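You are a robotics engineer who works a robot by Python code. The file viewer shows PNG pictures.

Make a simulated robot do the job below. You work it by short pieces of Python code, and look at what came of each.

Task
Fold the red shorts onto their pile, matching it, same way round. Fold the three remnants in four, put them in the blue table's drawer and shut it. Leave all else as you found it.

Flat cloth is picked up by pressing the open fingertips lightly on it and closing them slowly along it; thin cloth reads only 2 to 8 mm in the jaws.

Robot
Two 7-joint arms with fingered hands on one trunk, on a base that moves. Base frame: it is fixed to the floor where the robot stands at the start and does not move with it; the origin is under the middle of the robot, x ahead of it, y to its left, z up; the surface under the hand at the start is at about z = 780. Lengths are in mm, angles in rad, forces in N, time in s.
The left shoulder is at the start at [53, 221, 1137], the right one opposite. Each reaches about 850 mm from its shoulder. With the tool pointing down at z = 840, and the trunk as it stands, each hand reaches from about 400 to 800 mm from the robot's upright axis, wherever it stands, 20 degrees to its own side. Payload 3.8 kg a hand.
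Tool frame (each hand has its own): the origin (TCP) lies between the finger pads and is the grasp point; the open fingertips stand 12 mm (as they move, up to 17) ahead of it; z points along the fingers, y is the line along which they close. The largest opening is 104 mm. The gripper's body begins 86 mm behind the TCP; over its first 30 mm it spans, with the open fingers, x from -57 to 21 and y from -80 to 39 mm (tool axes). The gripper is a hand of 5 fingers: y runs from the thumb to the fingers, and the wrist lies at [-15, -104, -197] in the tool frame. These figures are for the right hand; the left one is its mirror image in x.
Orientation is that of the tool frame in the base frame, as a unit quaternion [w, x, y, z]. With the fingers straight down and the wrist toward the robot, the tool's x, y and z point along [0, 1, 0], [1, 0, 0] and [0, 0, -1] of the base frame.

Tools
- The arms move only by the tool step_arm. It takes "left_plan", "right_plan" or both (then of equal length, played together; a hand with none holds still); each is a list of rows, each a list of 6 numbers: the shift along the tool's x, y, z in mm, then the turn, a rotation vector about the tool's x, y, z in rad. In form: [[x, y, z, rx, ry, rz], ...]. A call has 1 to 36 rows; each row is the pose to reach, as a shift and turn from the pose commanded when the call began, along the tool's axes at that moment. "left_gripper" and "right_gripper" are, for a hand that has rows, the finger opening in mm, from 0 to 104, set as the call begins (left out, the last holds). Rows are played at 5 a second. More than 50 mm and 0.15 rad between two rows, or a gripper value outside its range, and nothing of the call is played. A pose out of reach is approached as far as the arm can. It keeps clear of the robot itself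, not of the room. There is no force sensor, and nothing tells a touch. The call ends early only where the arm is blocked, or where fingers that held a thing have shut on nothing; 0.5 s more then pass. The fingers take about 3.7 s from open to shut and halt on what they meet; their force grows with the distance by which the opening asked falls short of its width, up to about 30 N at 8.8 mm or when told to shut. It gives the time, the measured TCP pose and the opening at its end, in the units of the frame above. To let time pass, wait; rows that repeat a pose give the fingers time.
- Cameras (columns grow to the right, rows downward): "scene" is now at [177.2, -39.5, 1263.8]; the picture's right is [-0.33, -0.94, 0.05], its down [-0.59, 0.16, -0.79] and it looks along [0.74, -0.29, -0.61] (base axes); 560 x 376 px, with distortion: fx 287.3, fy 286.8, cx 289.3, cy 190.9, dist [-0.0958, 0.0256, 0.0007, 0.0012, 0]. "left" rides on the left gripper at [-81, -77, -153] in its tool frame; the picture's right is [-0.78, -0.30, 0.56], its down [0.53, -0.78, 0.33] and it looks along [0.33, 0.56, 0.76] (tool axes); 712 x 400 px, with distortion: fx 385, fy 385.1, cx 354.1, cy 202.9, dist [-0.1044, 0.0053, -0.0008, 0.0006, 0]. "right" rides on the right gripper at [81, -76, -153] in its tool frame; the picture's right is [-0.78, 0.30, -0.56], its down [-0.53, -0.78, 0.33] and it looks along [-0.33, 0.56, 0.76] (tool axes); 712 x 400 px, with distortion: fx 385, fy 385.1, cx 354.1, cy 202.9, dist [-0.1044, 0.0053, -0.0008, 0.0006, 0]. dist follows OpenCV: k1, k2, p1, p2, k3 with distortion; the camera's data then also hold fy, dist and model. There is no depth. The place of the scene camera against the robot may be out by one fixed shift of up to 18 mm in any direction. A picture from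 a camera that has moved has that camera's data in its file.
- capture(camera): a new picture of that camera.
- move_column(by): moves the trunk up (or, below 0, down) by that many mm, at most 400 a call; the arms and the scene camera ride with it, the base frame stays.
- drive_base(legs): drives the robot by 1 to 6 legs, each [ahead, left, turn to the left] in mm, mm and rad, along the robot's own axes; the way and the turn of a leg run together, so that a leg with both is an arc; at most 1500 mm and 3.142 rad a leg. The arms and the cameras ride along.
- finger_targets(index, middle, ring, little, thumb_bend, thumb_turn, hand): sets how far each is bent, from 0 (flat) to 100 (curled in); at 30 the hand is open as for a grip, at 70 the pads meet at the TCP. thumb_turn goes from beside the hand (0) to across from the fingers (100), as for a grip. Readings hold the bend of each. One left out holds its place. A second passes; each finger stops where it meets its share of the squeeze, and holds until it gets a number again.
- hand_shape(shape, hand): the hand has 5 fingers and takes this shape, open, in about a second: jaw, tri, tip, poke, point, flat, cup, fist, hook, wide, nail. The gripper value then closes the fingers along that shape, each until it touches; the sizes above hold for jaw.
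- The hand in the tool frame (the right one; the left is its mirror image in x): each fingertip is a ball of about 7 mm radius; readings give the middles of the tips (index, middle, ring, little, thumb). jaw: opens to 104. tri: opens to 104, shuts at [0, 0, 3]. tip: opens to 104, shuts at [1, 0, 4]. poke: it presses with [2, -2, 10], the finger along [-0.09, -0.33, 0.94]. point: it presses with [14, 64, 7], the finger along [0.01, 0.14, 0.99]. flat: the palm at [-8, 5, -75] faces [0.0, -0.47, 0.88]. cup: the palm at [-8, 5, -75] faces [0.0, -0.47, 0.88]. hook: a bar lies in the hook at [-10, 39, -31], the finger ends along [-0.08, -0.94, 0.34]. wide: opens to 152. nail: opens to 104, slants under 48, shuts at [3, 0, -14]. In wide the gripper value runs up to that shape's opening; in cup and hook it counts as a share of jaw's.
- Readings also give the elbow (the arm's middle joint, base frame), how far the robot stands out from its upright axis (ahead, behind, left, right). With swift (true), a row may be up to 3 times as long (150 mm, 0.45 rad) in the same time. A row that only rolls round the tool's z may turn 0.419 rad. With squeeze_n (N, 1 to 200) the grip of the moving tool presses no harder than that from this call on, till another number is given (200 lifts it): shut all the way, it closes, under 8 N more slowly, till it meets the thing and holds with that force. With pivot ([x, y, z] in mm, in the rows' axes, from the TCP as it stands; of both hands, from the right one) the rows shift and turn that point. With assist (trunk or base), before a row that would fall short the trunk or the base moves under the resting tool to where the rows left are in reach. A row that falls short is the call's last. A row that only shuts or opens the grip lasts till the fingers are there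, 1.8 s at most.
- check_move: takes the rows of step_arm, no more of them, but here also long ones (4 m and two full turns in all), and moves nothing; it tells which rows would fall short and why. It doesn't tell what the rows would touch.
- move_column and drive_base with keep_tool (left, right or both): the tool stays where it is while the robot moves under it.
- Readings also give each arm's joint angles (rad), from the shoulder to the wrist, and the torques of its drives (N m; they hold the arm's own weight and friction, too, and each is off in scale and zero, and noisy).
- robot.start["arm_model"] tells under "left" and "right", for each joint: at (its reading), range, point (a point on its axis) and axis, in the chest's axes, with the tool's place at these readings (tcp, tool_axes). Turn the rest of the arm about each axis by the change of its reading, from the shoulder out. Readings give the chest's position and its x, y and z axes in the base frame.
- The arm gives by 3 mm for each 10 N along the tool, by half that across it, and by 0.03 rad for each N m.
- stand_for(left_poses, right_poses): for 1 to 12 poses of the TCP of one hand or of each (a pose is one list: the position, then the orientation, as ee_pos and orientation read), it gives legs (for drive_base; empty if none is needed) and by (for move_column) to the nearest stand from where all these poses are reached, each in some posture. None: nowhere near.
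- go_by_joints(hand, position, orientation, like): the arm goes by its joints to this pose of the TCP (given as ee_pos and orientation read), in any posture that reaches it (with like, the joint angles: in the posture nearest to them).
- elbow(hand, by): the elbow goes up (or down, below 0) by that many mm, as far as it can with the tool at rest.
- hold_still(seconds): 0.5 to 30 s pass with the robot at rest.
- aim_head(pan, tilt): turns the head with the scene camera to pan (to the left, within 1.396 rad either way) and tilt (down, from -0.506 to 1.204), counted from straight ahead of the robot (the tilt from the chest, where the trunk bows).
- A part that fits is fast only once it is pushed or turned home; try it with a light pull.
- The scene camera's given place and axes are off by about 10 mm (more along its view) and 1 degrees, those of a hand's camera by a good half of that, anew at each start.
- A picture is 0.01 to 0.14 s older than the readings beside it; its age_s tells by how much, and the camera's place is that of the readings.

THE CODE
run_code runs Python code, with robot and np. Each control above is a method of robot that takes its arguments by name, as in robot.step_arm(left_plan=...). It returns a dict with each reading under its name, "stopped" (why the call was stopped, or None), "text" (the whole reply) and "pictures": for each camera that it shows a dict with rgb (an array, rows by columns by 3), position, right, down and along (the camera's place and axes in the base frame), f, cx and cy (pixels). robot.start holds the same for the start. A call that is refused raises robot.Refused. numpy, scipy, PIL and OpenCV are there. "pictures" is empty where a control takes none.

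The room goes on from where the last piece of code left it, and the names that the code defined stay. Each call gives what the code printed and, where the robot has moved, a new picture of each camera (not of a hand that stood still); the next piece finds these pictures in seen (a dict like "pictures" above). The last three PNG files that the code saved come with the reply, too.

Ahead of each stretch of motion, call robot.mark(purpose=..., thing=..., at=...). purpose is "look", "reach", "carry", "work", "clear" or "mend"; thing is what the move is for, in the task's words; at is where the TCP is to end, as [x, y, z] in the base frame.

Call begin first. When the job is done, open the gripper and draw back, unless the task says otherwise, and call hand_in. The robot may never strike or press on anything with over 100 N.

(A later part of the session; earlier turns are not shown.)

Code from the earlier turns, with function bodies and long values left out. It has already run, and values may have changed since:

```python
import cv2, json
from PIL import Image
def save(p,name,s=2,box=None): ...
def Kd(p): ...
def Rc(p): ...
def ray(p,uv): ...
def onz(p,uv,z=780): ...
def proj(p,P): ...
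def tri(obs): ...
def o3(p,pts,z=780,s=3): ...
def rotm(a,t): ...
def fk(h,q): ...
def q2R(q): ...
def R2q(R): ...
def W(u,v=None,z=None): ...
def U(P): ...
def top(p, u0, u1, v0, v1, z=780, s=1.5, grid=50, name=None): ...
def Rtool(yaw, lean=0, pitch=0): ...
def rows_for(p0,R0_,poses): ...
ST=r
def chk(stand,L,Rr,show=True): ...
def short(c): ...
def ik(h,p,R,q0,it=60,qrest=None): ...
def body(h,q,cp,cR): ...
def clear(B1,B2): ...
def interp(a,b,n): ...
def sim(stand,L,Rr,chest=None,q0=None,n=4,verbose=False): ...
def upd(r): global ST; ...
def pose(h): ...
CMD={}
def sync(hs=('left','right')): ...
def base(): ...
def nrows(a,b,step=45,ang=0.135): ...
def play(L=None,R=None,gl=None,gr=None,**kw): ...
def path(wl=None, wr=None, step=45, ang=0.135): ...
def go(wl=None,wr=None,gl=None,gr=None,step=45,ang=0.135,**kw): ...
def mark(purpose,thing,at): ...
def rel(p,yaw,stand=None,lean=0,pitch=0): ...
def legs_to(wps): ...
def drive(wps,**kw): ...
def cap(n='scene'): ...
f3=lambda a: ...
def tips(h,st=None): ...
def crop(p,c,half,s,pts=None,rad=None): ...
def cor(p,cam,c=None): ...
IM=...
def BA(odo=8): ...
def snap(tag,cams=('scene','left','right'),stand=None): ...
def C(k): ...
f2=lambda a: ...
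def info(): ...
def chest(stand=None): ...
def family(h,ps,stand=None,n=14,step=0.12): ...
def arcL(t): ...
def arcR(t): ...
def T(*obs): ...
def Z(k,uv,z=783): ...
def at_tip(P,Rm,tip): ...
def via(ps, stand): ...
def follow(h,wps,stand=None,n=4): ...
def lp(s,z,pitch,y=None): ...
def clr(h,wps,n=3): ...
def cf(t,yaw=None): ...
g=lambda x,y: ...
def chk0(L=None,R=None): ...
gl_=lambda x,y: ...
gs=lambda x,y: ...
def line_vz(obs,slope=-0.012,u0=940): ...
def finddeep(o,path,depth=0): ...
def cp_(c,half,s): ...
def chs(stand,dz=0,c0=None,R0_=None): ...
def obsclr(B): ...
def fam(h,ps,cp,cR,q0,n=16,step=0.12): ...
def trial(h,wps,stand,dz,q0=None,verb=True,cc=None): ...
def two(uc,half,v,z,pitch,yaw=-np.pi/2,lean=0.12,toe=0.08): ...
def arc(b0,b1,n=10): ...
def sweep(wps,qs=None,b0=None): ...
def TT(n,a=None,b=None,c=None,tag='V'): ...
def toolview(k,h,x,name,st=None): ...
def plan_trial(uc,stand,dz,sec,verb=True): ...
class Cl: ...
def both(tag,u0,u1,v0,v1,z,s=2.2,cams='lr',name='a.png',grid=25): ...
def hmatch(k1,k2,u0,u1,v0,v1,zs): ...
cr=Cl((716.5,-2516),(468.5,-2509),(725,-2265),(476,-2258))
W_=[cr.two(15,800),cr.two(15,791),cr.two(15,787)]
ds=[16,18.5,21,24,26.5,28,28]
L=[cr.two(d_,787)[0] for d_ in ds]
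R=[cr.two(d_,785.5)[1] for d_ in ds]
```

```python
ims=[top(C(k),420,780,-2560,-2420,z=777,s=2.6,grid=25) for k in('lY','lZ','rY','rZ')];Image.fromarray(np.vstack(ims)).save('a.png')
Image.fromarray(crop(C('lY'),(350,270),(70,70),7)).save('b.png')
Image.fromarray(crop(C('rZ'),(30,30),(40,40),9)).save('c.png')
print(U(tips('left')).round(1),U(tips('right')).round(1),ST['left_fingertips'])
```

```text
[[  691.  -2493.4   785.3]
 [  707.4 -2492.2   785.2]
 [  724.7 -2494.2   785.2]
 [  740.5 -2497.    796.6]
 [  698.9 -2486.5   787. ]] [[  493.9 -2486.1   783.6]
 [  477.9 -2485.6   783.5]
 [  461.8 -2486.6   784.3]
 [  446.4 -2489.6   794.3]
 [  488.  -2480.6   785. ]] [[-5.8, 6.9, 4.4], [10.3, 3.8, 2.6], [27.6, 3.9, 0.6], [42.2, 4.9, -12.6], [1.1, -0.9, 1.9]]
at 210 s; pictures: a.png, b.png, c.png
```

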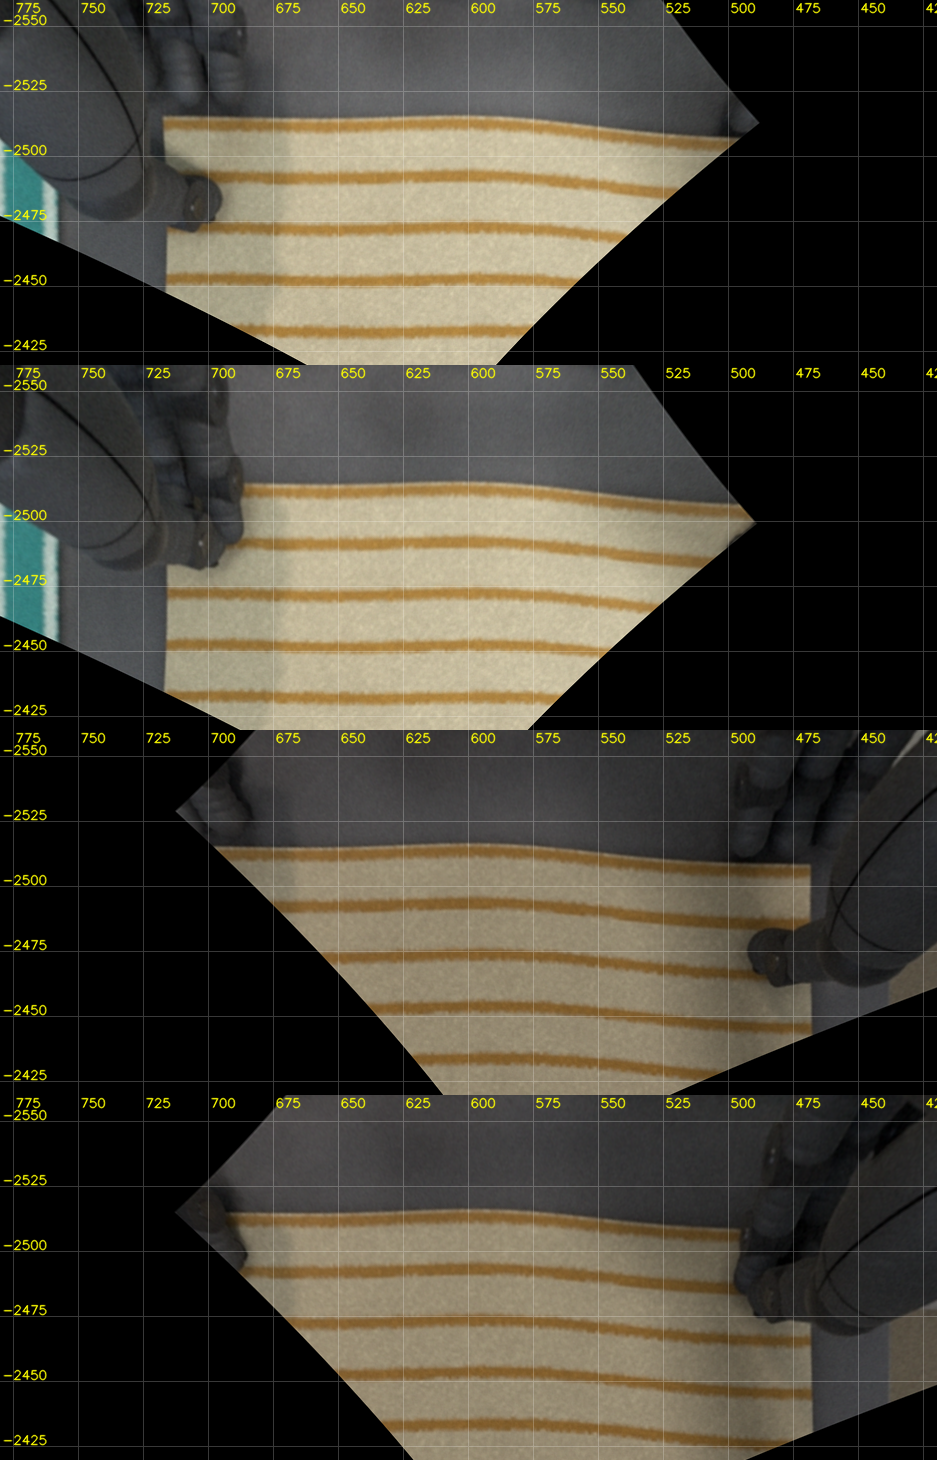

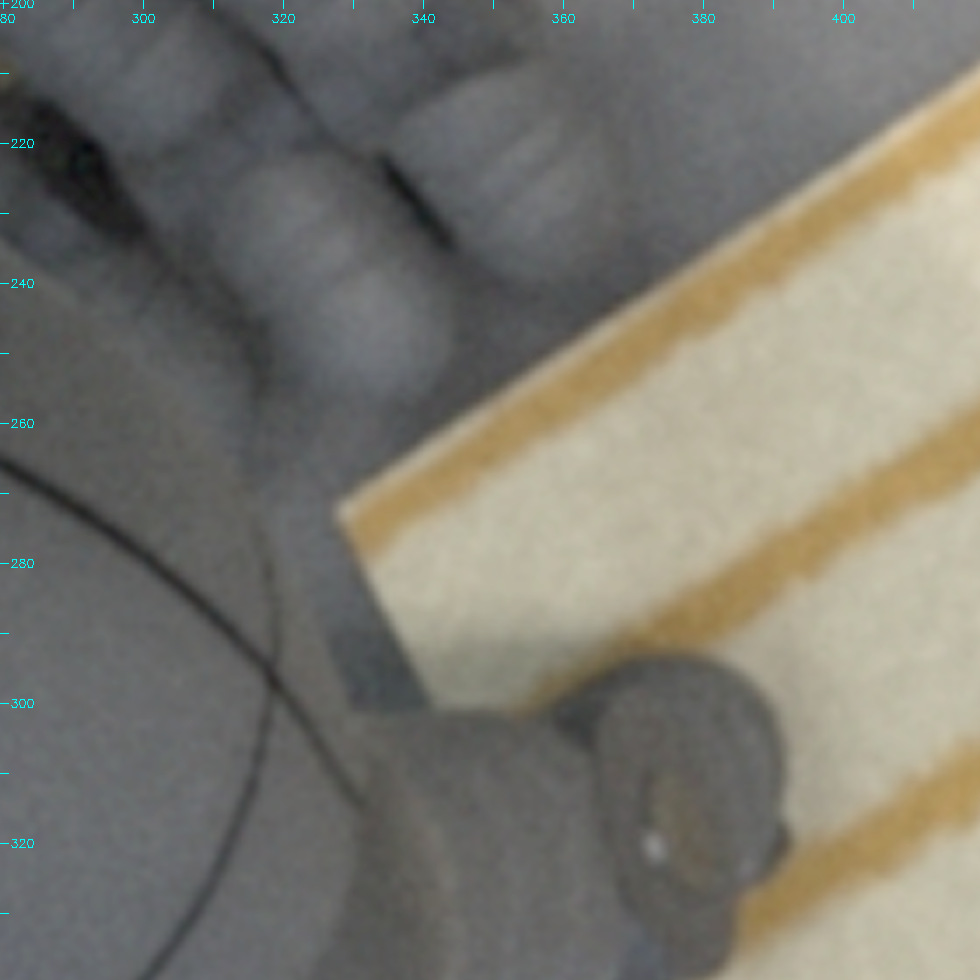

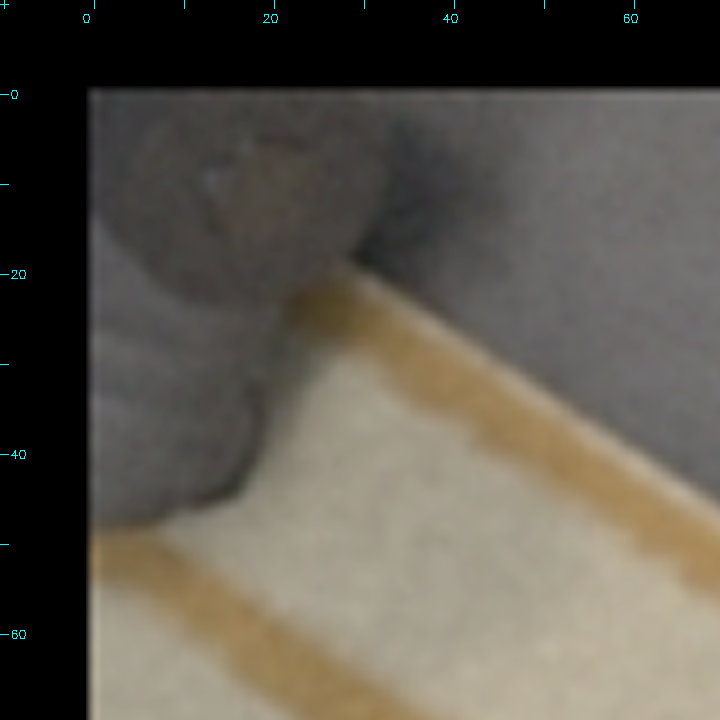

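```python
kw=dict(half=98,lean=0.10,toe=0.12,pitch=-0.02)
W_=[cr.two(29,797,**kw),cr.two(32,799,**kw),cr.two(34,799,**kw),cr.two(34,799,**kw),cr.two(34,799,**kw),cr.two(34,799,**kw),cr.two(34,795,**kw),cr.two(34,790,**kw)]
L=[w[0] for w in W_]+[cr.two(34,788.5,**kw)[0]];R=[w[1] for w in W_]+[cr.two(34,786,**kw)[1]]
c=chk0(L,R);print(c);assert c=='OK'
mark('mend','cream remnant',R[-1][0])
r=play(L,R,gl=46,gr=46);info();snap('a1')
ims=[top(C(k),420,780,-2560,-2400,z=777,s=2.6,grid=25) for k in('la1','ra1')];Image.fromarray(np.vstack(ims)).save('a.png')
print(U(tips('left')).round(1),U(tips('right')).round(1))
```

```text
OK
left at [  691.1 -2480.3   790.1] err [-0.5  1.1  1.6] rot 0.005 gap 45.8 elbow [  966. -2141.   938.]
right at [  495.5 -2475.5   788.7] err [-0.1  0.1  2.7] rot 0.003 gap 45.9 elbow [  398. -2046.   962.]
left tq [13.87, -0.35, 4.91, 5.05, -0.44, 0.33, 0.04] bend [52.0, 52.0, 52.0, 52.0, 50.0, 100.0] tipz [779.4 778.8 781.5 791.3 779.7]
right tq [14.18, 1.29, 3.42, 5.1, -0.2, 0.53, 0.01] bend [52.0, 52.0, 53.0, 52.0, 52.0, 100.0] tipz [779.  776.7 780.2 790.6 777.7]
[[  678.3 -2508.9   786.4]
 [  697.2 -2512.8   785.8]
 [  712.8 -2513.5   788.5]
 [  729.5 -2518.7   798.3]
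 [  694.7 -2449.4   786.7]] [[  504.3 -2504.6   786. ]
 [  488.  -2506.3   783.7]
 [  470.6 -2507.8   787.2]
 [  455.6 -2512.4   797.6]
 [  493.5 -2443.2   784.7]]
at 212 s; pictures: scene, right, left, a.png
```

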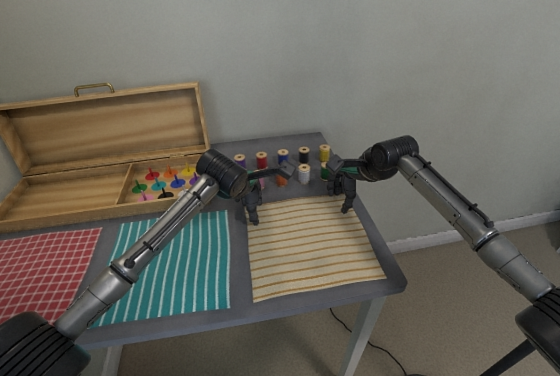

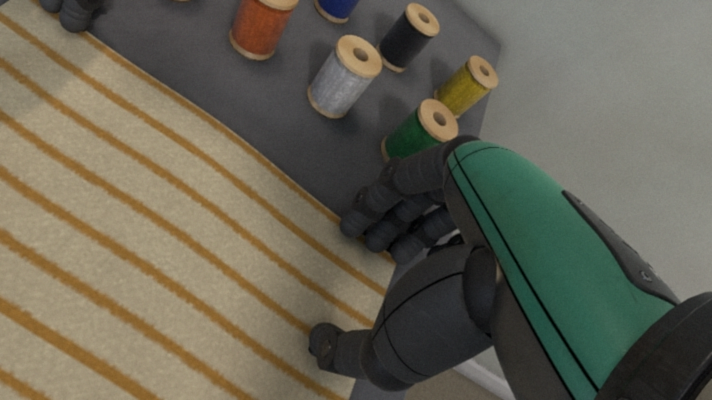

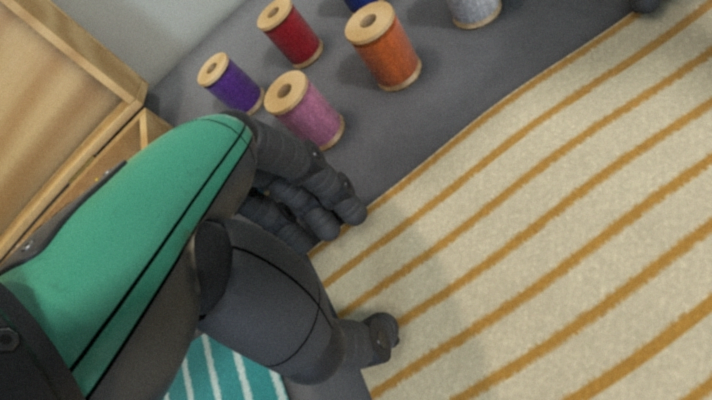

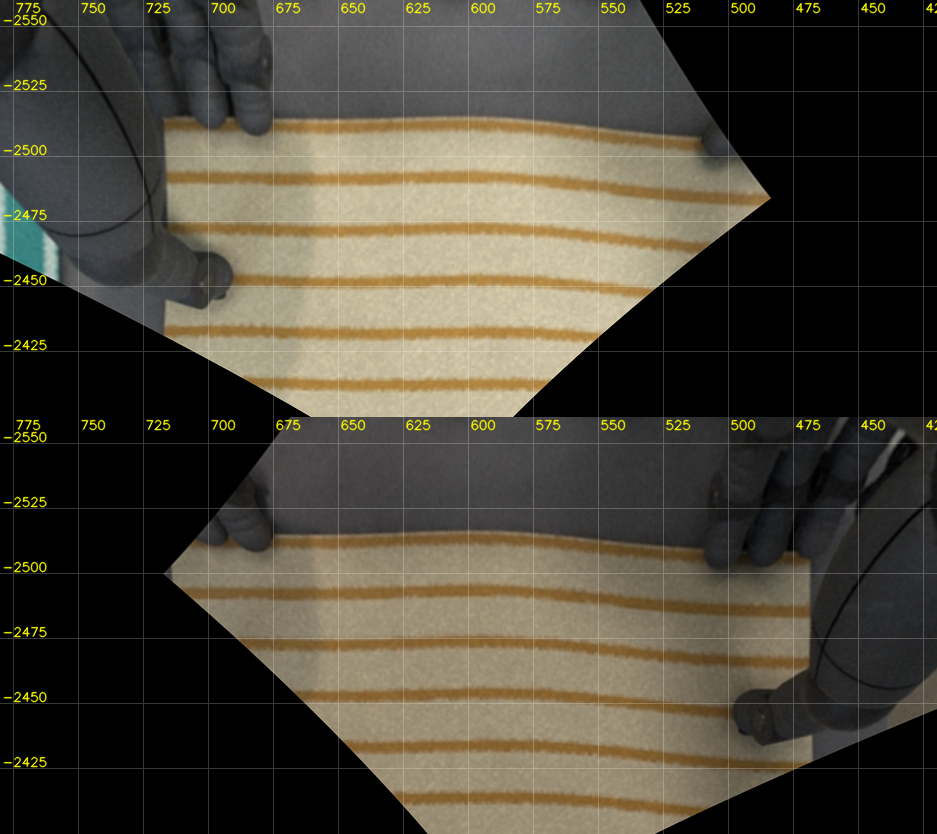

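```python
mark('work','cream remnant',CMD['right'][0])
t0=ST['time']
r=play([CMD['left']]*3,[CMD['right']]*3,gl=0,gr=0,squeeze_n=5);info();print(ST['time']-t0,r['text'][:200])
snap('a2')
ims=[top(C(k),420,780,-2560,-2400,z=777,s=2.6,grid=25) for k in('la2','ra2')];Image.fromarray(np.vstack(ims)).save('a.png')
```

```text
left at [  691.3 -2480.4   789.7] err [-0.3  1.1  1.2] rot 0.002 gap 0.0 elbow [  966. -2141.   938.]
right at [  495.9 -2475.7   787.7] err [ 0.3 -0.1  1.7] rot 0.003 gap 0.0 elbow [  398. -2046.   962.]
left tq [14.79, -0.93, 5.07, 5.23, -0.34, 0.43, 0.03] bend [70.0, 71.0, 71.0, 71.0, 70.0, 100.0] tipz [780.  778.6 780.  790.3 779.4]
right tq [14.69, 1.64, 3.53, 4.91, -0.16, 0.35, 0.01] bend [70.0, 71.0, 71.0, 71.0, 70.0, 100.0] tipz [777.2 776.1 778.1 788.3 777.4]
3.3000000000000114 time: 215.3
left_ee_pos: [1033.0, -2358.6, 789.7]
left_orientation: [0.01, 0.999, -0.004, -0.051]
left_finger_gap: 0.0
left_shape: jaw
left_bend: [70.0, 71.0, 71.0, 71.0, 70.0, 100.0]
left_fingertips:
at 215 s; pictures: scene, right, left, a.png
```

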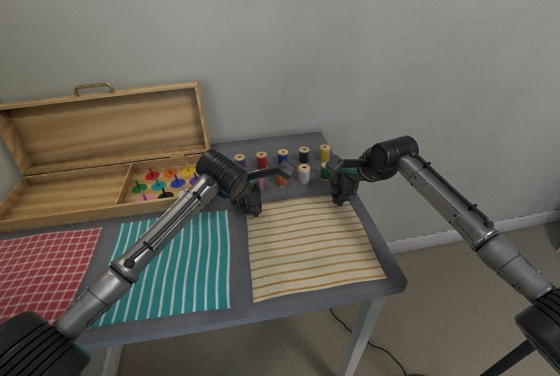

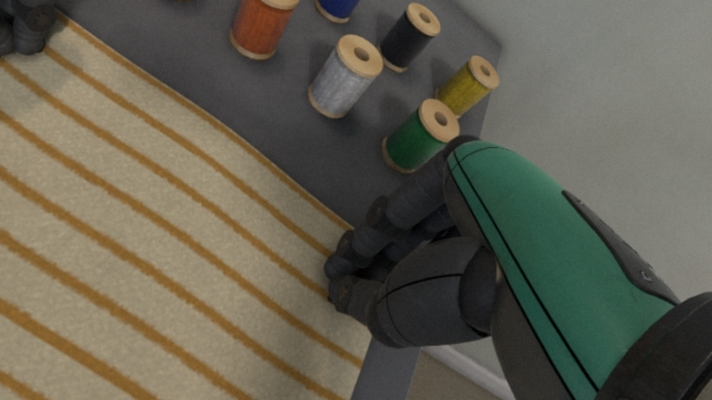

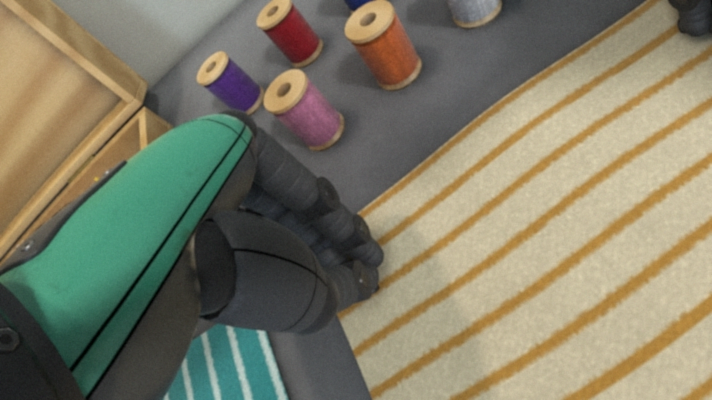

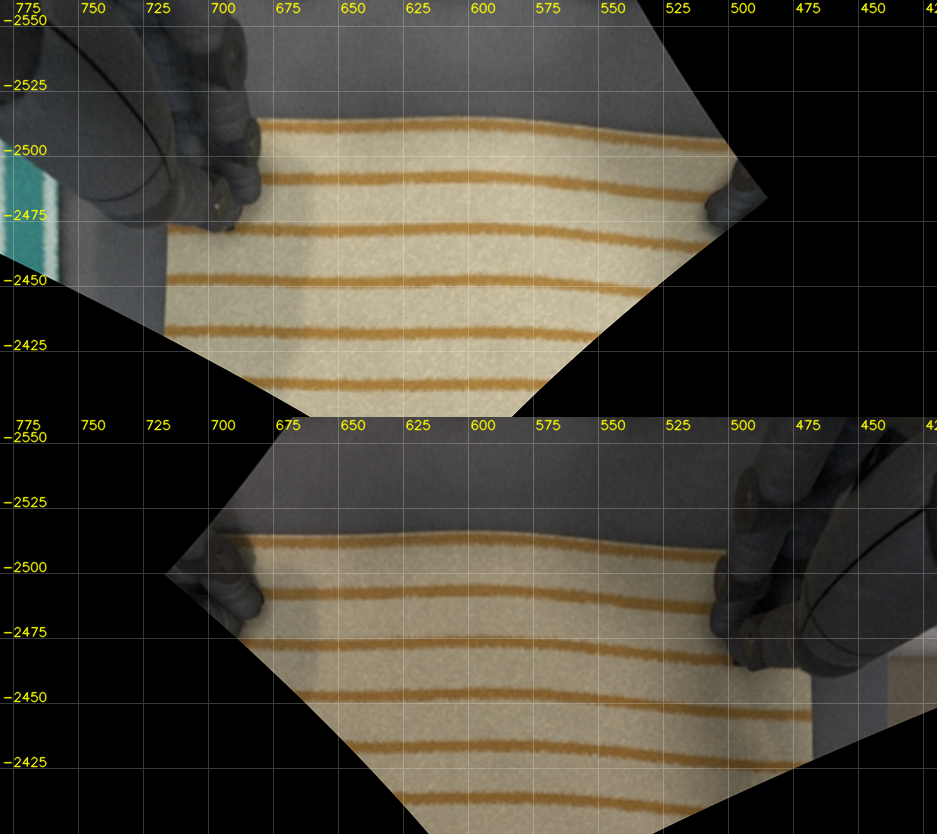

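```python
L=[cr.two(34,785.5,**kw)[0],cr.two(32,785.5,**kw)[0],cr.two(29,785.5,**kw)[0],cr.two(26,785.5,**kw)[0]]
R=[cr.two(34,783,**kw)[1],cr.two(32,783,**kw)[1],cr.two(29,783,**kw)[1],cr.two(26,783,**kw)[1]]
mark('mend','cream remnant',R[-1][0])
r=play(L,R,squeeze_n=200);info()
snap('a3')
ims=[top(C(k),420,780,-2560,-2400,z=777,s=2.6,grid=25) for k in('la3','ra3')];Image.fromarray(np.vstack(ims)).save('a.png')
```

```text
left at [  690.7 -2486.9   788.7] err [-0.6  2.5  3.2] rot 0.003 gap 0.0 elbow [  961. -2145.   940.]
right at [  495. -2482.   787.] err [-0.4  1.6  4. ] rot 0.003 gap 0.0 elbow [  404. -2052.   966.]
left tq [14.1, -0.7, 4.56, 4.5, -0.6, 0.45, 0.04] bend [70.0, 71.0, 71.0, 71.0, 73.0, 100.0] tipz [778.6 778.9 779.  789.3 779.9]
right tq [14.35, 1.59, 2.9, 3.78, -0.33, 0.29, -0.07] bend [70.0, 72.0, 71.0, 71.0, 74.0, 100.0] tipz [777.1 777.1 777.4 787.6 779. ]
at 217 s; pictures: scene, right, left, a.png
```

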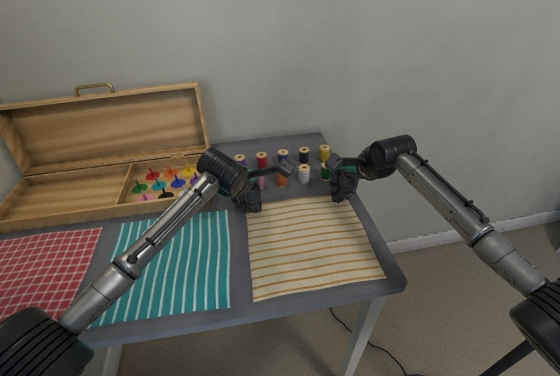

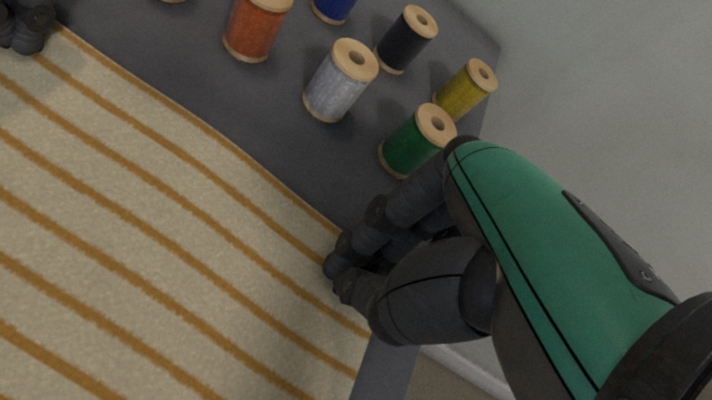

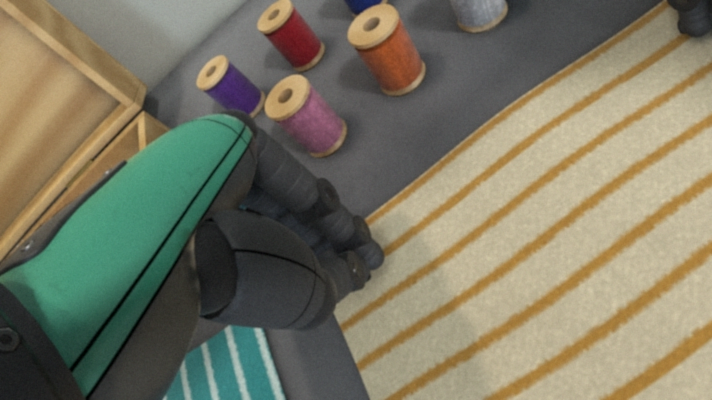

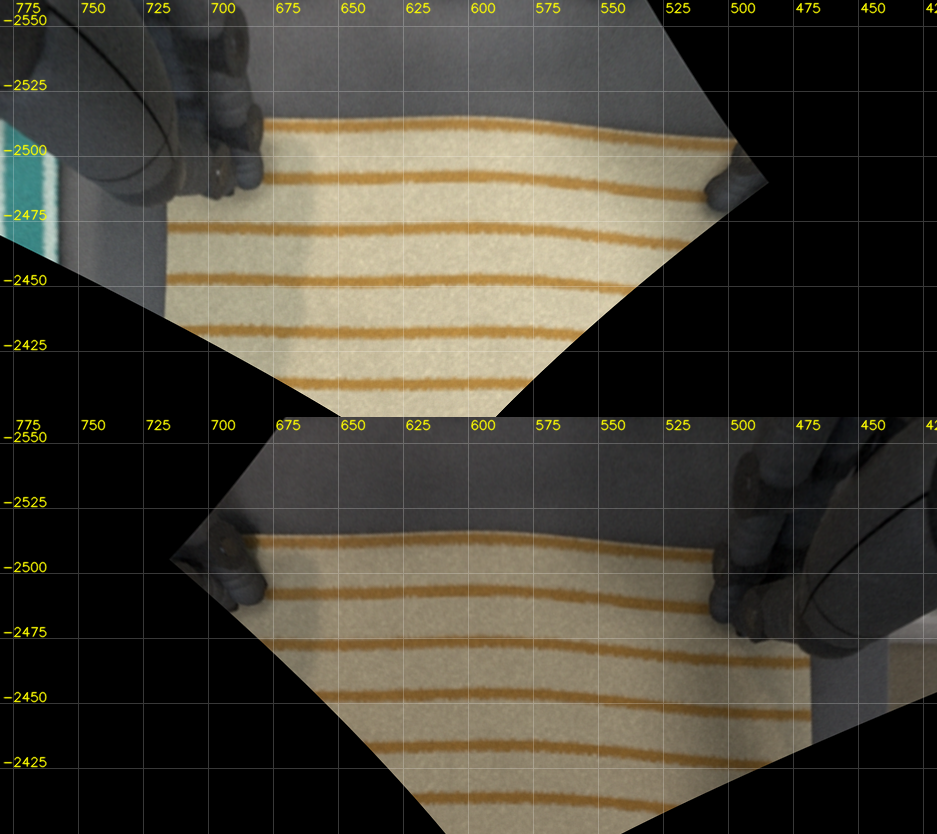

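```python
a=crop(C('ra3'),(45,40),(45,40),7);b=crop(C('la3'),(667,40),(45,40),7)
Image.fromarray(np.hstack([a,b])).save('a.png')
a=crop(C('ra3'),(345,285),(45,40),7);b=crop(C('la3'),(365,275),(45,40),7)
Image.fromarray(np.hstack([a,b])).save('b.png')
a=crop(C('sW'),(300,250),(110,65),5);b=crop(C('sa3'),(300,250),(110,65),5)
Image.fromarray(np.vstack([a,b])).save('c.png')
print(robot.start['text'][:3000])
```

```text
time: 0.0
left_ee_pos: [590.2, 174.3, 983.2]
left_orientation: [0.0, 0.708, 0.706, -0.001]
left_finger_gap: 103.7
left_shape: jaw
left_bend: [30.0, 30.0, 30.0, 30.0, 30.0, 97.0]
left_fingertips: [[-6.1, 57.7, 3.2], [10.8, 58.6, 4.1], [28.4, 59.5, -0.9], [43.3, 57.1, -19.1], [-0.3, -58.1, 1.9]]
left_joint angles: [0.934, 0.312, -0.325, 1.787, 0.353, -1.805, 0.38]
left_joint torques: [14.81, 0.19, 4.38, 4.64, -0.44, 0.62, 0.04]
left_elbow: [270.9, 302.3, 958.0]
right_ee_pos: [540.0, -281.8, 999.5]
right_orientation: [-0.001, 0.708, 0.707, -0.001]
right_finger_gap: 103.7
right_shape: jaw
right_bend: [30.0, 30.0, 30.0, 30.0, 30.0, 97.0]
right_fingertips: [[5.5, 57.4, 3.8], [-10.6, 58.9, 4.4], [-28.3, 58.9, 0.2], [-42.6, 56.7, -18.6], [0.3, -58.6, 2.5]]
right_joint angles: [0.869, 0.841, -0.305, 1.965, 0.827, -1.686, 0.496]
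right_joint torques: [12.51, 6.2, 5.78, 3.1, -0.46, 0.72, 0.02]
right_elbow: [207.1, -432.9, 1004.2]
trunk travel left (down, up): [-216.0, 240.0]
robot x, y, heading: [-3.0, 0.0, 0.004]
stands out: [670.0, 320.0, 370.0, 510.0]
chest position: [14.4, -0.1, 1143.1]
chest axes: [[0.9884, 0.0, -0.1517], [0.0, 1.0, 0.0], [0.1517, 0.0, 0.9884]]
head pan, tilt: [-0.337, 0.515]
at 217 s; pictures: a.png, b.png, c.png
```

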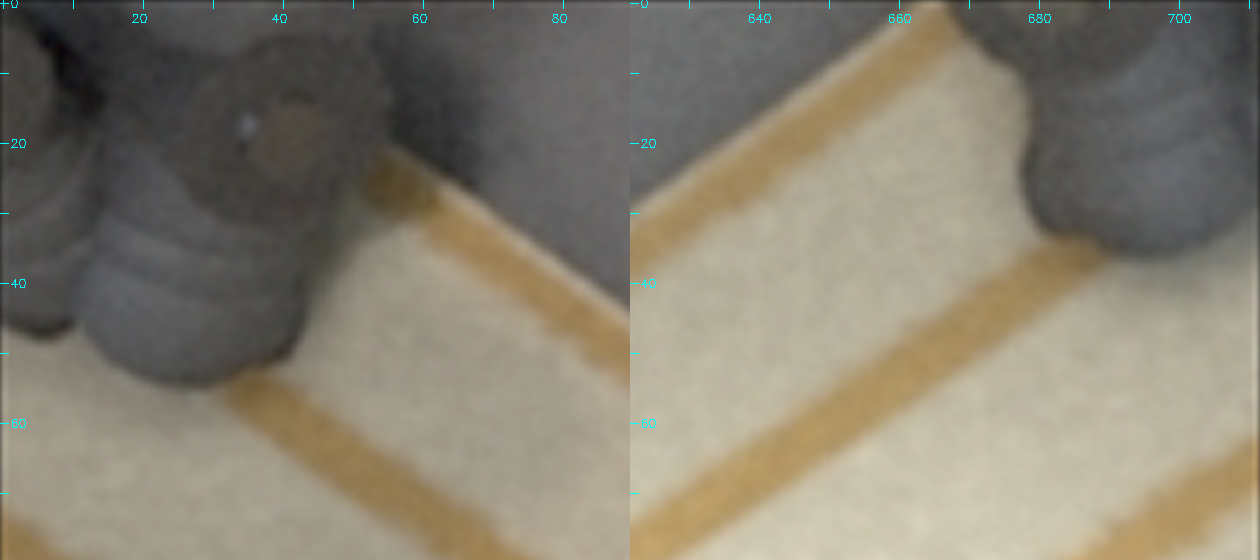

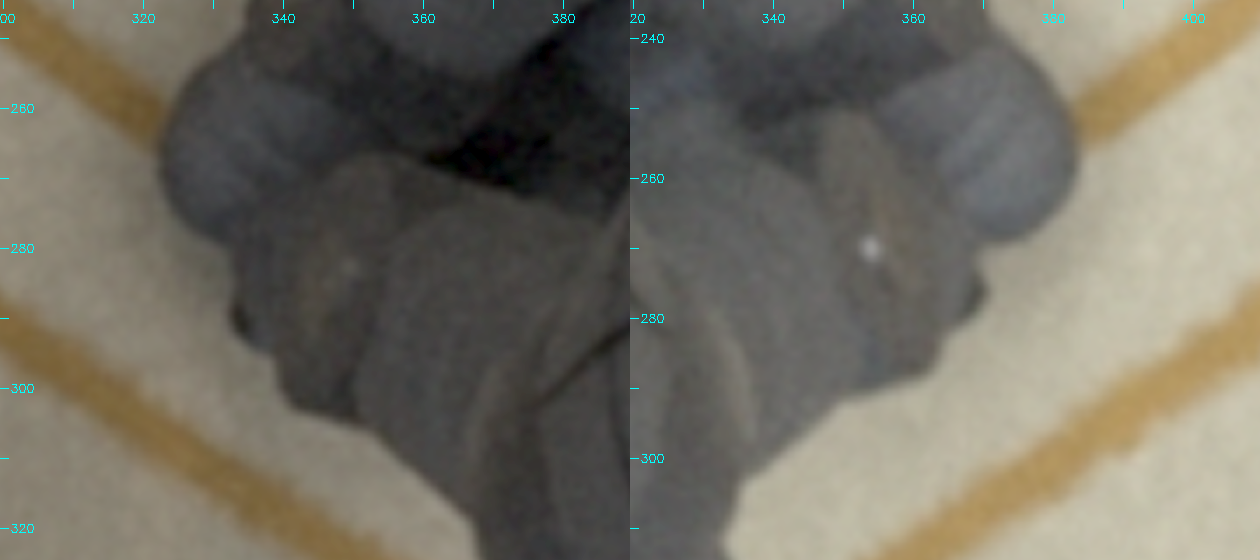

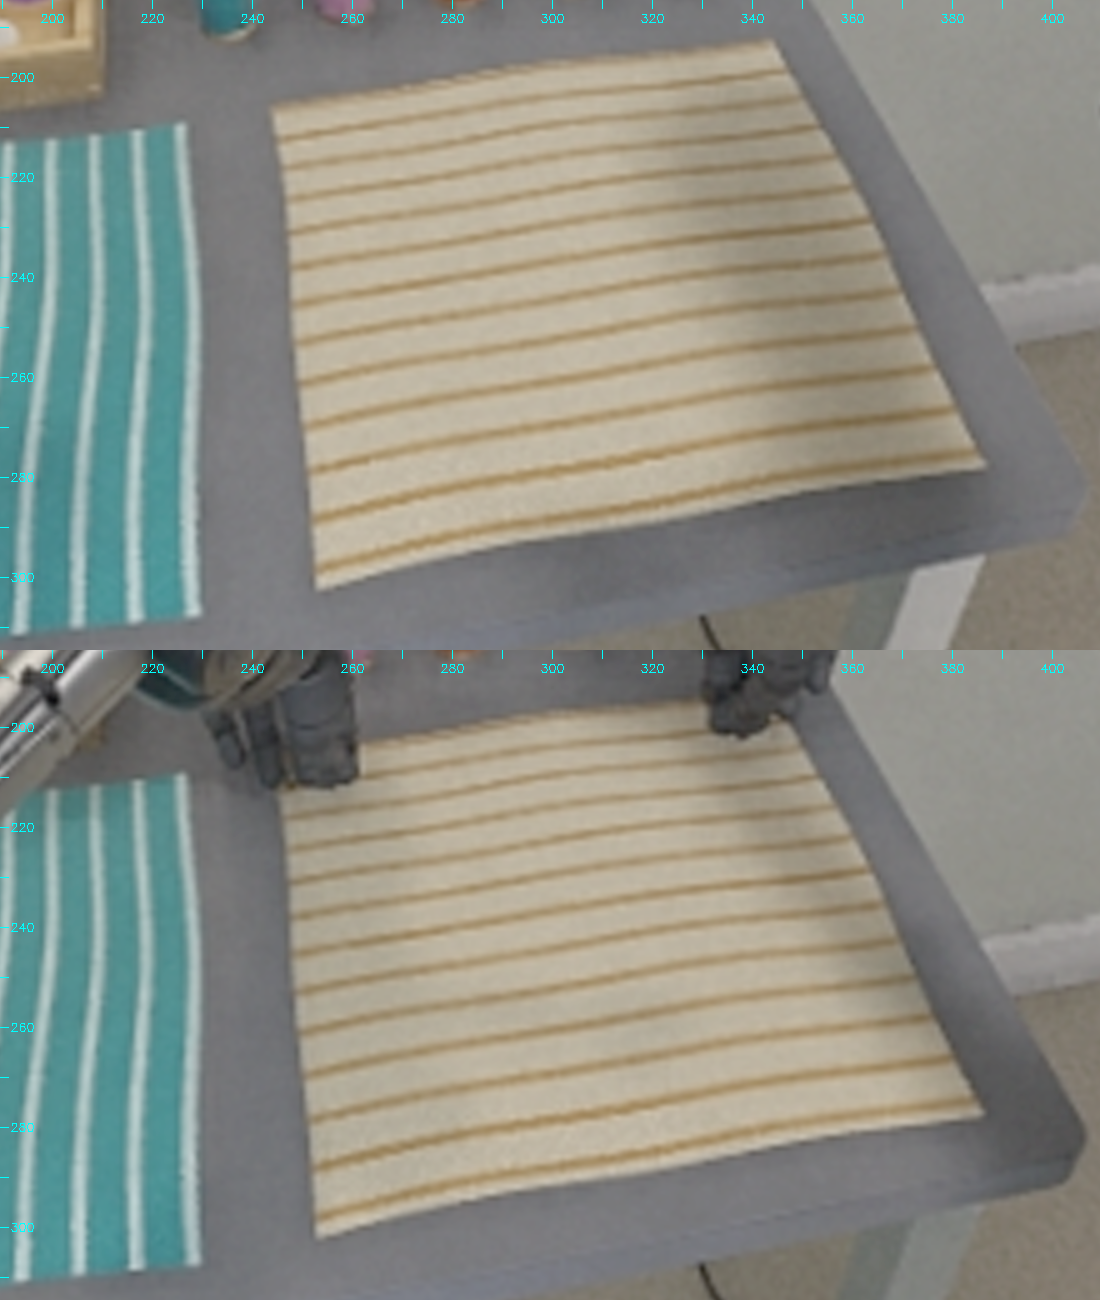

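```python
def hp(k,u0,u1,v0,v1,z,s=3):
    a=top(C(k),u0,u1,v0,v1,z=z,s=s,grid=0).astype(float)[...,1];a=np.log(a+5)
    a=cv2.GaussianBlur(a,(0,0),1.0);return a-cv2.blur(a,(21,1))
for box in[(620,665,-2505,-2455),(570,620,-2505,-2440),(525,570,-2500,-2455)]:
    zs=np.arange(762,790,0.5);best=[]
    for z in zs:
        a=hp('la3',*box,z);sc=[]
        b=hp('ra3',box[0],box[1],box[2]-2,box[3]+2,z)
        m=cv2.matchTemplate(b.astype(np.float32),a.astype(np.float32),cv2.TM_CCORR_NORMED);best.append((m.max(),int(m.argmax())))
    i=int(np.argmax([x[0] for x in best]));print(box,zs[i],best[i],np.round(np.median([x[0] for x in best]),2))
fa=cp_((45,40),(45,40),7);fb=cp_((365,275),(45,40),7)
print('left index ball',T(('ra3',fa(185,295)),('la3',fb(985-630,152))))
fa=cp_((667,40),(45,40),7);fb=cp_((345,285),(45,40),7)
print('right index ball',T(('la3',fa(1160-630,165)),('ra3',fb(255,160))))
print(U(tips('left')).round(1),U(tips('right')).round(1))
```

```text
(620, 665, -2505, -2455) 774.0 (np.float32(0.27649593), 4) 0.08
(570, 620, -2505, -2440) 774.5 (np.float32(0.8137135), 2) 0.06
(525, 570, -2500, -2455) 773.0 (np.float32(0.186706), 1) 0.04
left index ball (array([  685.5, -2494.6,   777.2]), [0.2, 0.2])
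right index ball (array([  500.3, -2486.5,   777.4]), [1.2, 1.2])
[[  683.9 -2488.9   785.6]
 [  699.8 -2492.    785.9]
 [  717.  -2493.7   786. ]
 [  733.6 -2498.7   796.3]
 [  691.1 -2488.6   786.9]] [[  503.4 -2484.4   784.1]
 [  484.  -2484.    784.1]
 [  468.2 -2487.4   784.4]
 [  452.9 -2491.    794.6]
 [  494.2 -2481.4   786. ]]
at 217 s; pictures: none, as the robot has not moved
```

```python
kw=dict(half=95,lean=0.10,toe=0.14,pitch=-0.017)
W_=[cr.two(27,797,**kw),cr.two(35,806,**kw)]+[cr.two(d_,812,**kw) for d_ in np.linspace(45,125,11)]+[cr.two(125,z_,**kw) for z_ in(808,803,798,794,791)]
L=[w[0] for w in W_]+[cr.two(125,787.5,**kw)[0]];R=[w[1] for w in W_]+[cr.two(125,785.5,**kw)[1]]
c=chk0(L,R);print(c,len(L));assert c=='OK'
mark('mend','cream remnant',R[-1][0])
r=play(L,R,gl=100,gr=100);info();snap('a4')
ims=[top(C(k),420,780,-2530,-2280,z=775,s=2.2,grid=25) for k in('la4','ra4')];Image.fromarray(np.vstack(ims)).save('a.png')
print(U(tips('left')).round(1),U(tips('right')).round(1))
```

```text
OK 19
left at [  691.2 -2388.6   789.7] err [-0.3  1.8  2.2] rot 0.004 gap 95.4 elbow [ 1007. -2104.   911.]
right at [  502.  -2384.6   787.7] err [0.4 0.1 2.2] rot 0.008 gap 96.6 elbow [  351. -1972.   931.]
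left tq [12.71, -0.51, 5.5, 5.0, -0.55, 0.58, 0.06] bend [32.0, 32.0, 31.0, 31.0, 35.0, 97.0] tipz [780.7 778.8 780.6 798.6 779.2]
right tq [11.93, 2.57, 4.45, 4.8, -0.19, 0.65, 0.04] bend [31.0, 31.0, 32.0, 33.0, 34.0, 97.0] tipz [780.5 776.6 778.8 797.  777.5]
[[  675.9 -2441.8   787.7]
 [  692.1 -2446.8   785.8]
 [  708.7 -2450.8   787.6]
 [  726.  -2451.7   805.6]
 [  700.4 -2332.1   786.2]] [[  515.5 -2440.8   787.5]
 [  497.9 -2442.    783.6]
 [  480.4 -2445.    785.8]
 [  463.8 -2444.8   804. ]
 [  496.2 -2327.3   784.5]]
at 221 s; pictures: scene, right, left, a.png
```

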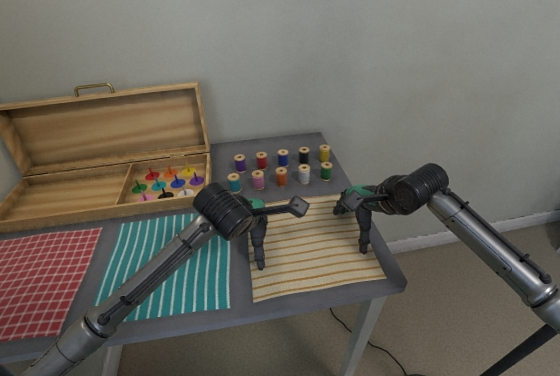

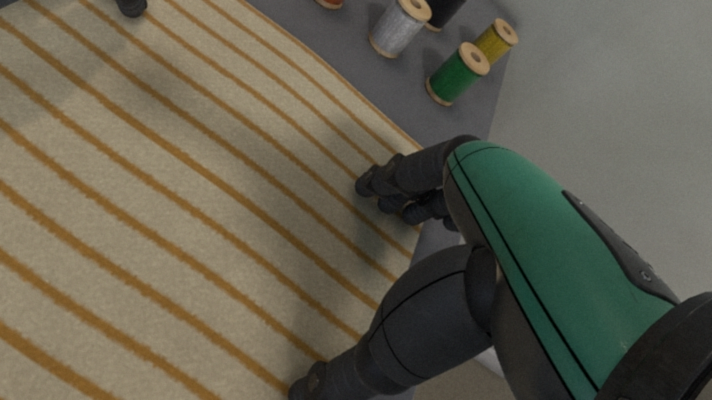

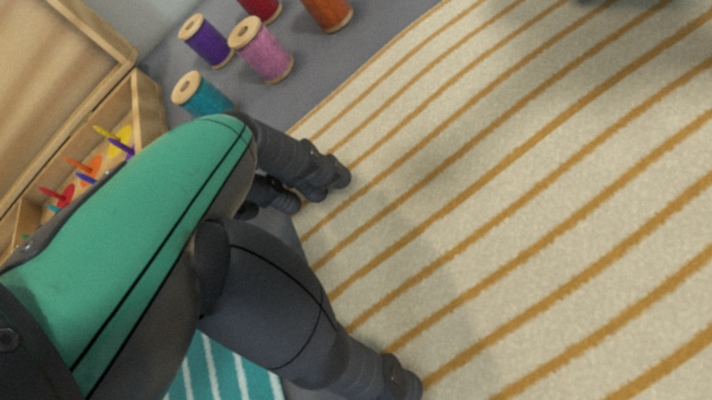

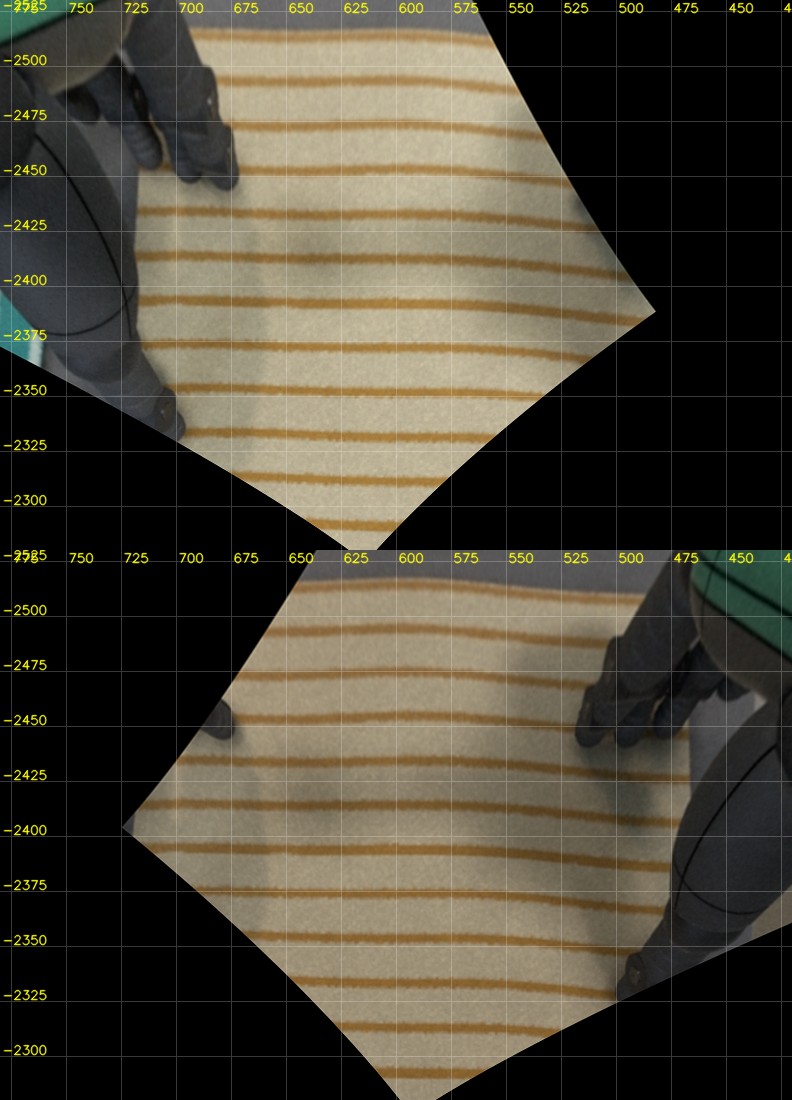

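```python
L=[cr.two(125,786.5,**kw)[0]]*6;R=[cr.two(125,784.5,**kw)[1]]*6
mark('work','cream remnant',R[-1][0])
r=play(L,R,gl=66,gr=66);info();snap('a5')
ims=[top(C(k),420,780,-2530,-2280,z=775,s=2.2,grid=25) for k in('la5','ra5')];Image.fromarray(np.vstack(ims)).save('a.png')
```

```text
STOPPED: stopped in row 6 (right hand): the held thing left the tool; the commanded pose is now the measured one
left at [  690.6 -2389.7   790.4] err [-0.8  0.7  3.9] rot 0.007 gap 68.6 elbow [ 1007. -2104.   911.]
right at [  502.5 -2385.9   788.8] err [ 1.  -1.2  4.3] rot 0.004 gap 69.6 elbow [  352. -1974.   932.]
time: 222.8
left_ee_pos: [1019.6, -2268.9, 790.4]
left_orientation: [0.009, 0.998, -0.016, -0.053]
left_finger_gap: 68.6
left_shape: jaw
left_bend: [44.0, 44.0, 45.0, 45.0, 43.0, 99.0]
left_fingertips: [[-6.4, 40.1, 4.0], [10.9, 41.5, 3.7], [27.5, 41.0, -0.1], [42.4, 40.6, -11.9], [-0.2, -43.8, 3.0]]
left_joint angles: [0.695, 0.396, -0.764, 1.756, 0.241, -1.339, 0.864]
left_joint torques: [12.16, -0.55, 5.92, 4.94, -0.64, 0.58, 0.02]
left_elbow: [1293.0, -1941.1, 911.0]
right_ee_pos: [832.8, -2291.6, 788.8]
right_orientation: [0.003, 0.991, 0.126, 0.05]
right_finger_gap: 69.6
right_shape: jaw
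left tq [12.16, -0.55, 5.92, 4.94, -0.64, 0.58, 0.02] bend [44.0, 44.0, 45.0, 45.0, 43.0, 99.0] tipz [780.9 779.4 781.4 791.6 779.6]
right tq [13.09, 3.32, 5.2, 5.35, -0.28, 0.81, 0.02] bend [45.0, 45.0, 45.0, 44.0, 42.0, 99.0] tipz [779.4 777.5 779.9 790.2 778.3]
at 223 s; pictures: scene, right, left, a.png
```

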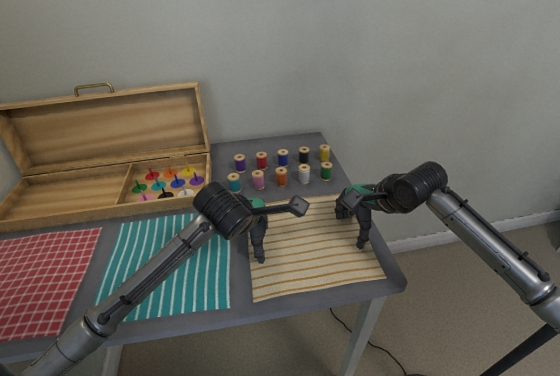

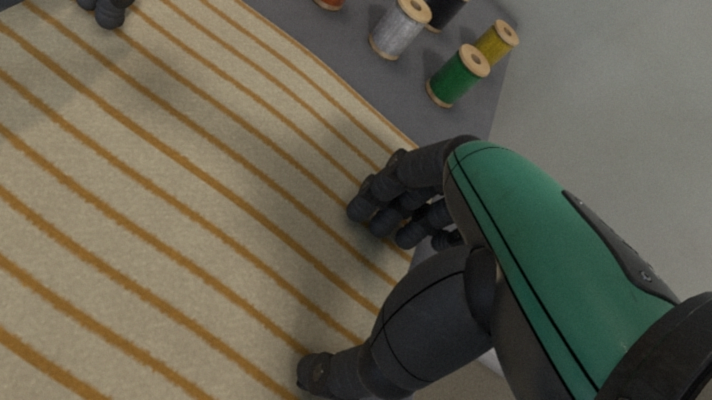

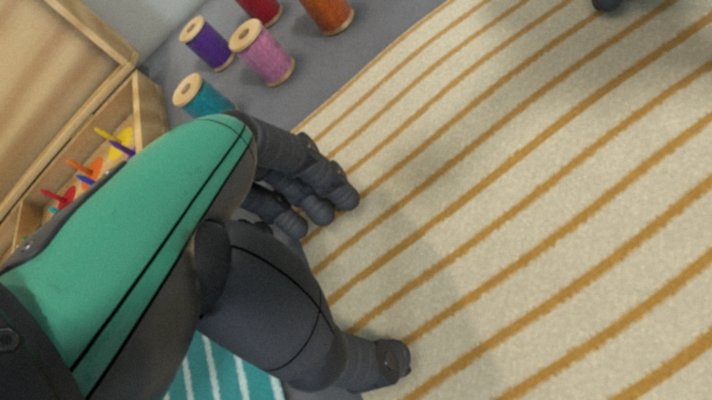

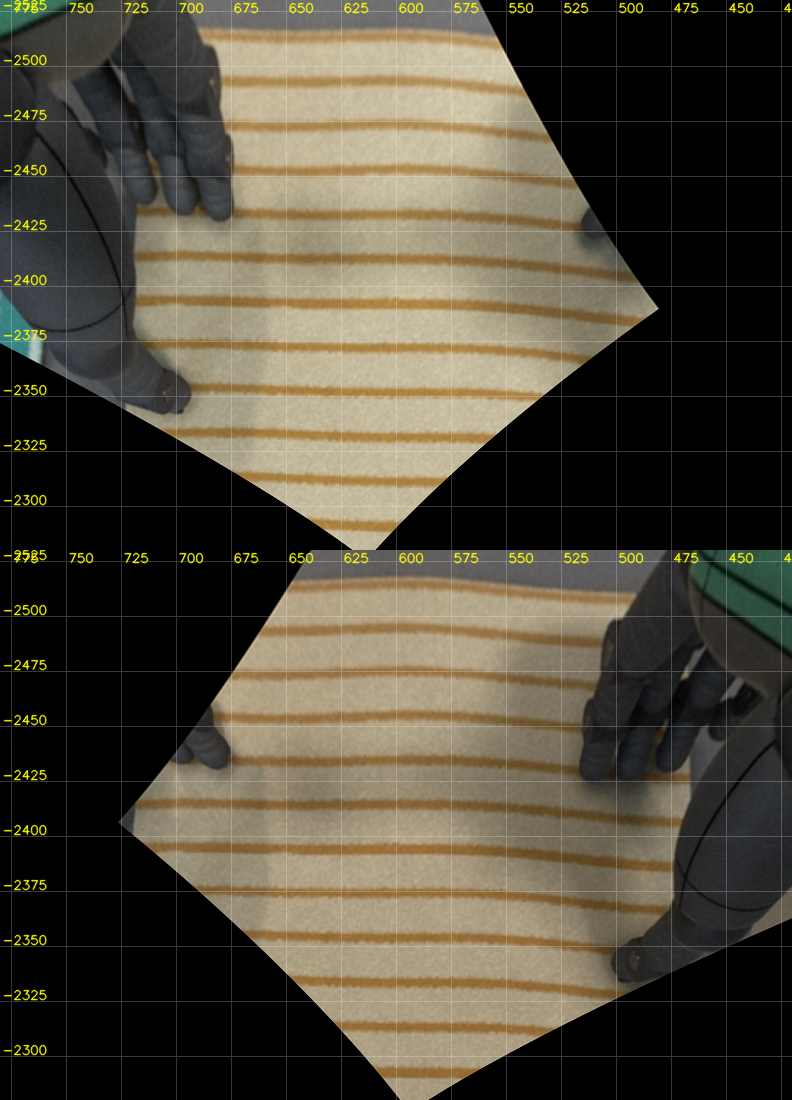

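```python
import time
L=[cr.two(125,787.5,**kw)[0]]*14;R=[cr.two(125,785.5,**kw)[1]]*14
mark('work','cream remnant',R[-1][0])
t0=time.time();s0_=ST['time']
r=play(L,R,gl=0,gr=0,squeeze_n=7);info();print('wall',time.time()-t0,'sim',ST['time']-s0_);snap('a6')
ims=[top(C(k),420,780,-2530,-2280,z=775,s=2.2,grid=25) for k in('la6','ra6')];Image.fromarray(np.vstack(ims)).save('a.png')
```

```text
left at [  691.6 -2389.9   789.7] err [0.2 0.5 2.2] rot 0.006 gap 0.2 elbow [ 1005. -2105.   912.]
right at [  501.1 -2385.9   789.1] err [-0.4 -1.2  3.6] rot 0.011 gap 0.0 elbow [  351. -1973.   932.]
left tq [10.26, 0.1, 4.84, 3.87, -0.4, 0.23, 0.01] bend [70.0, 71.0, 71.0, 44.0, 67.0, 100.0] tipz [779.  778.6 779.2 791.4 779.7]
right tq [9.73, 3.86, 3.35, 3.93, -0.07, -0.19, 0.0] bend [70.0, 71.0, 71.0, 71.0, 70.0, 100.0] tipz [779.2 777.4 777.8 790.4 779.7]
wall 4.176460266113281 sim 3.299999999999983
at 226 s; pictures: scene, right, left, a.png
```

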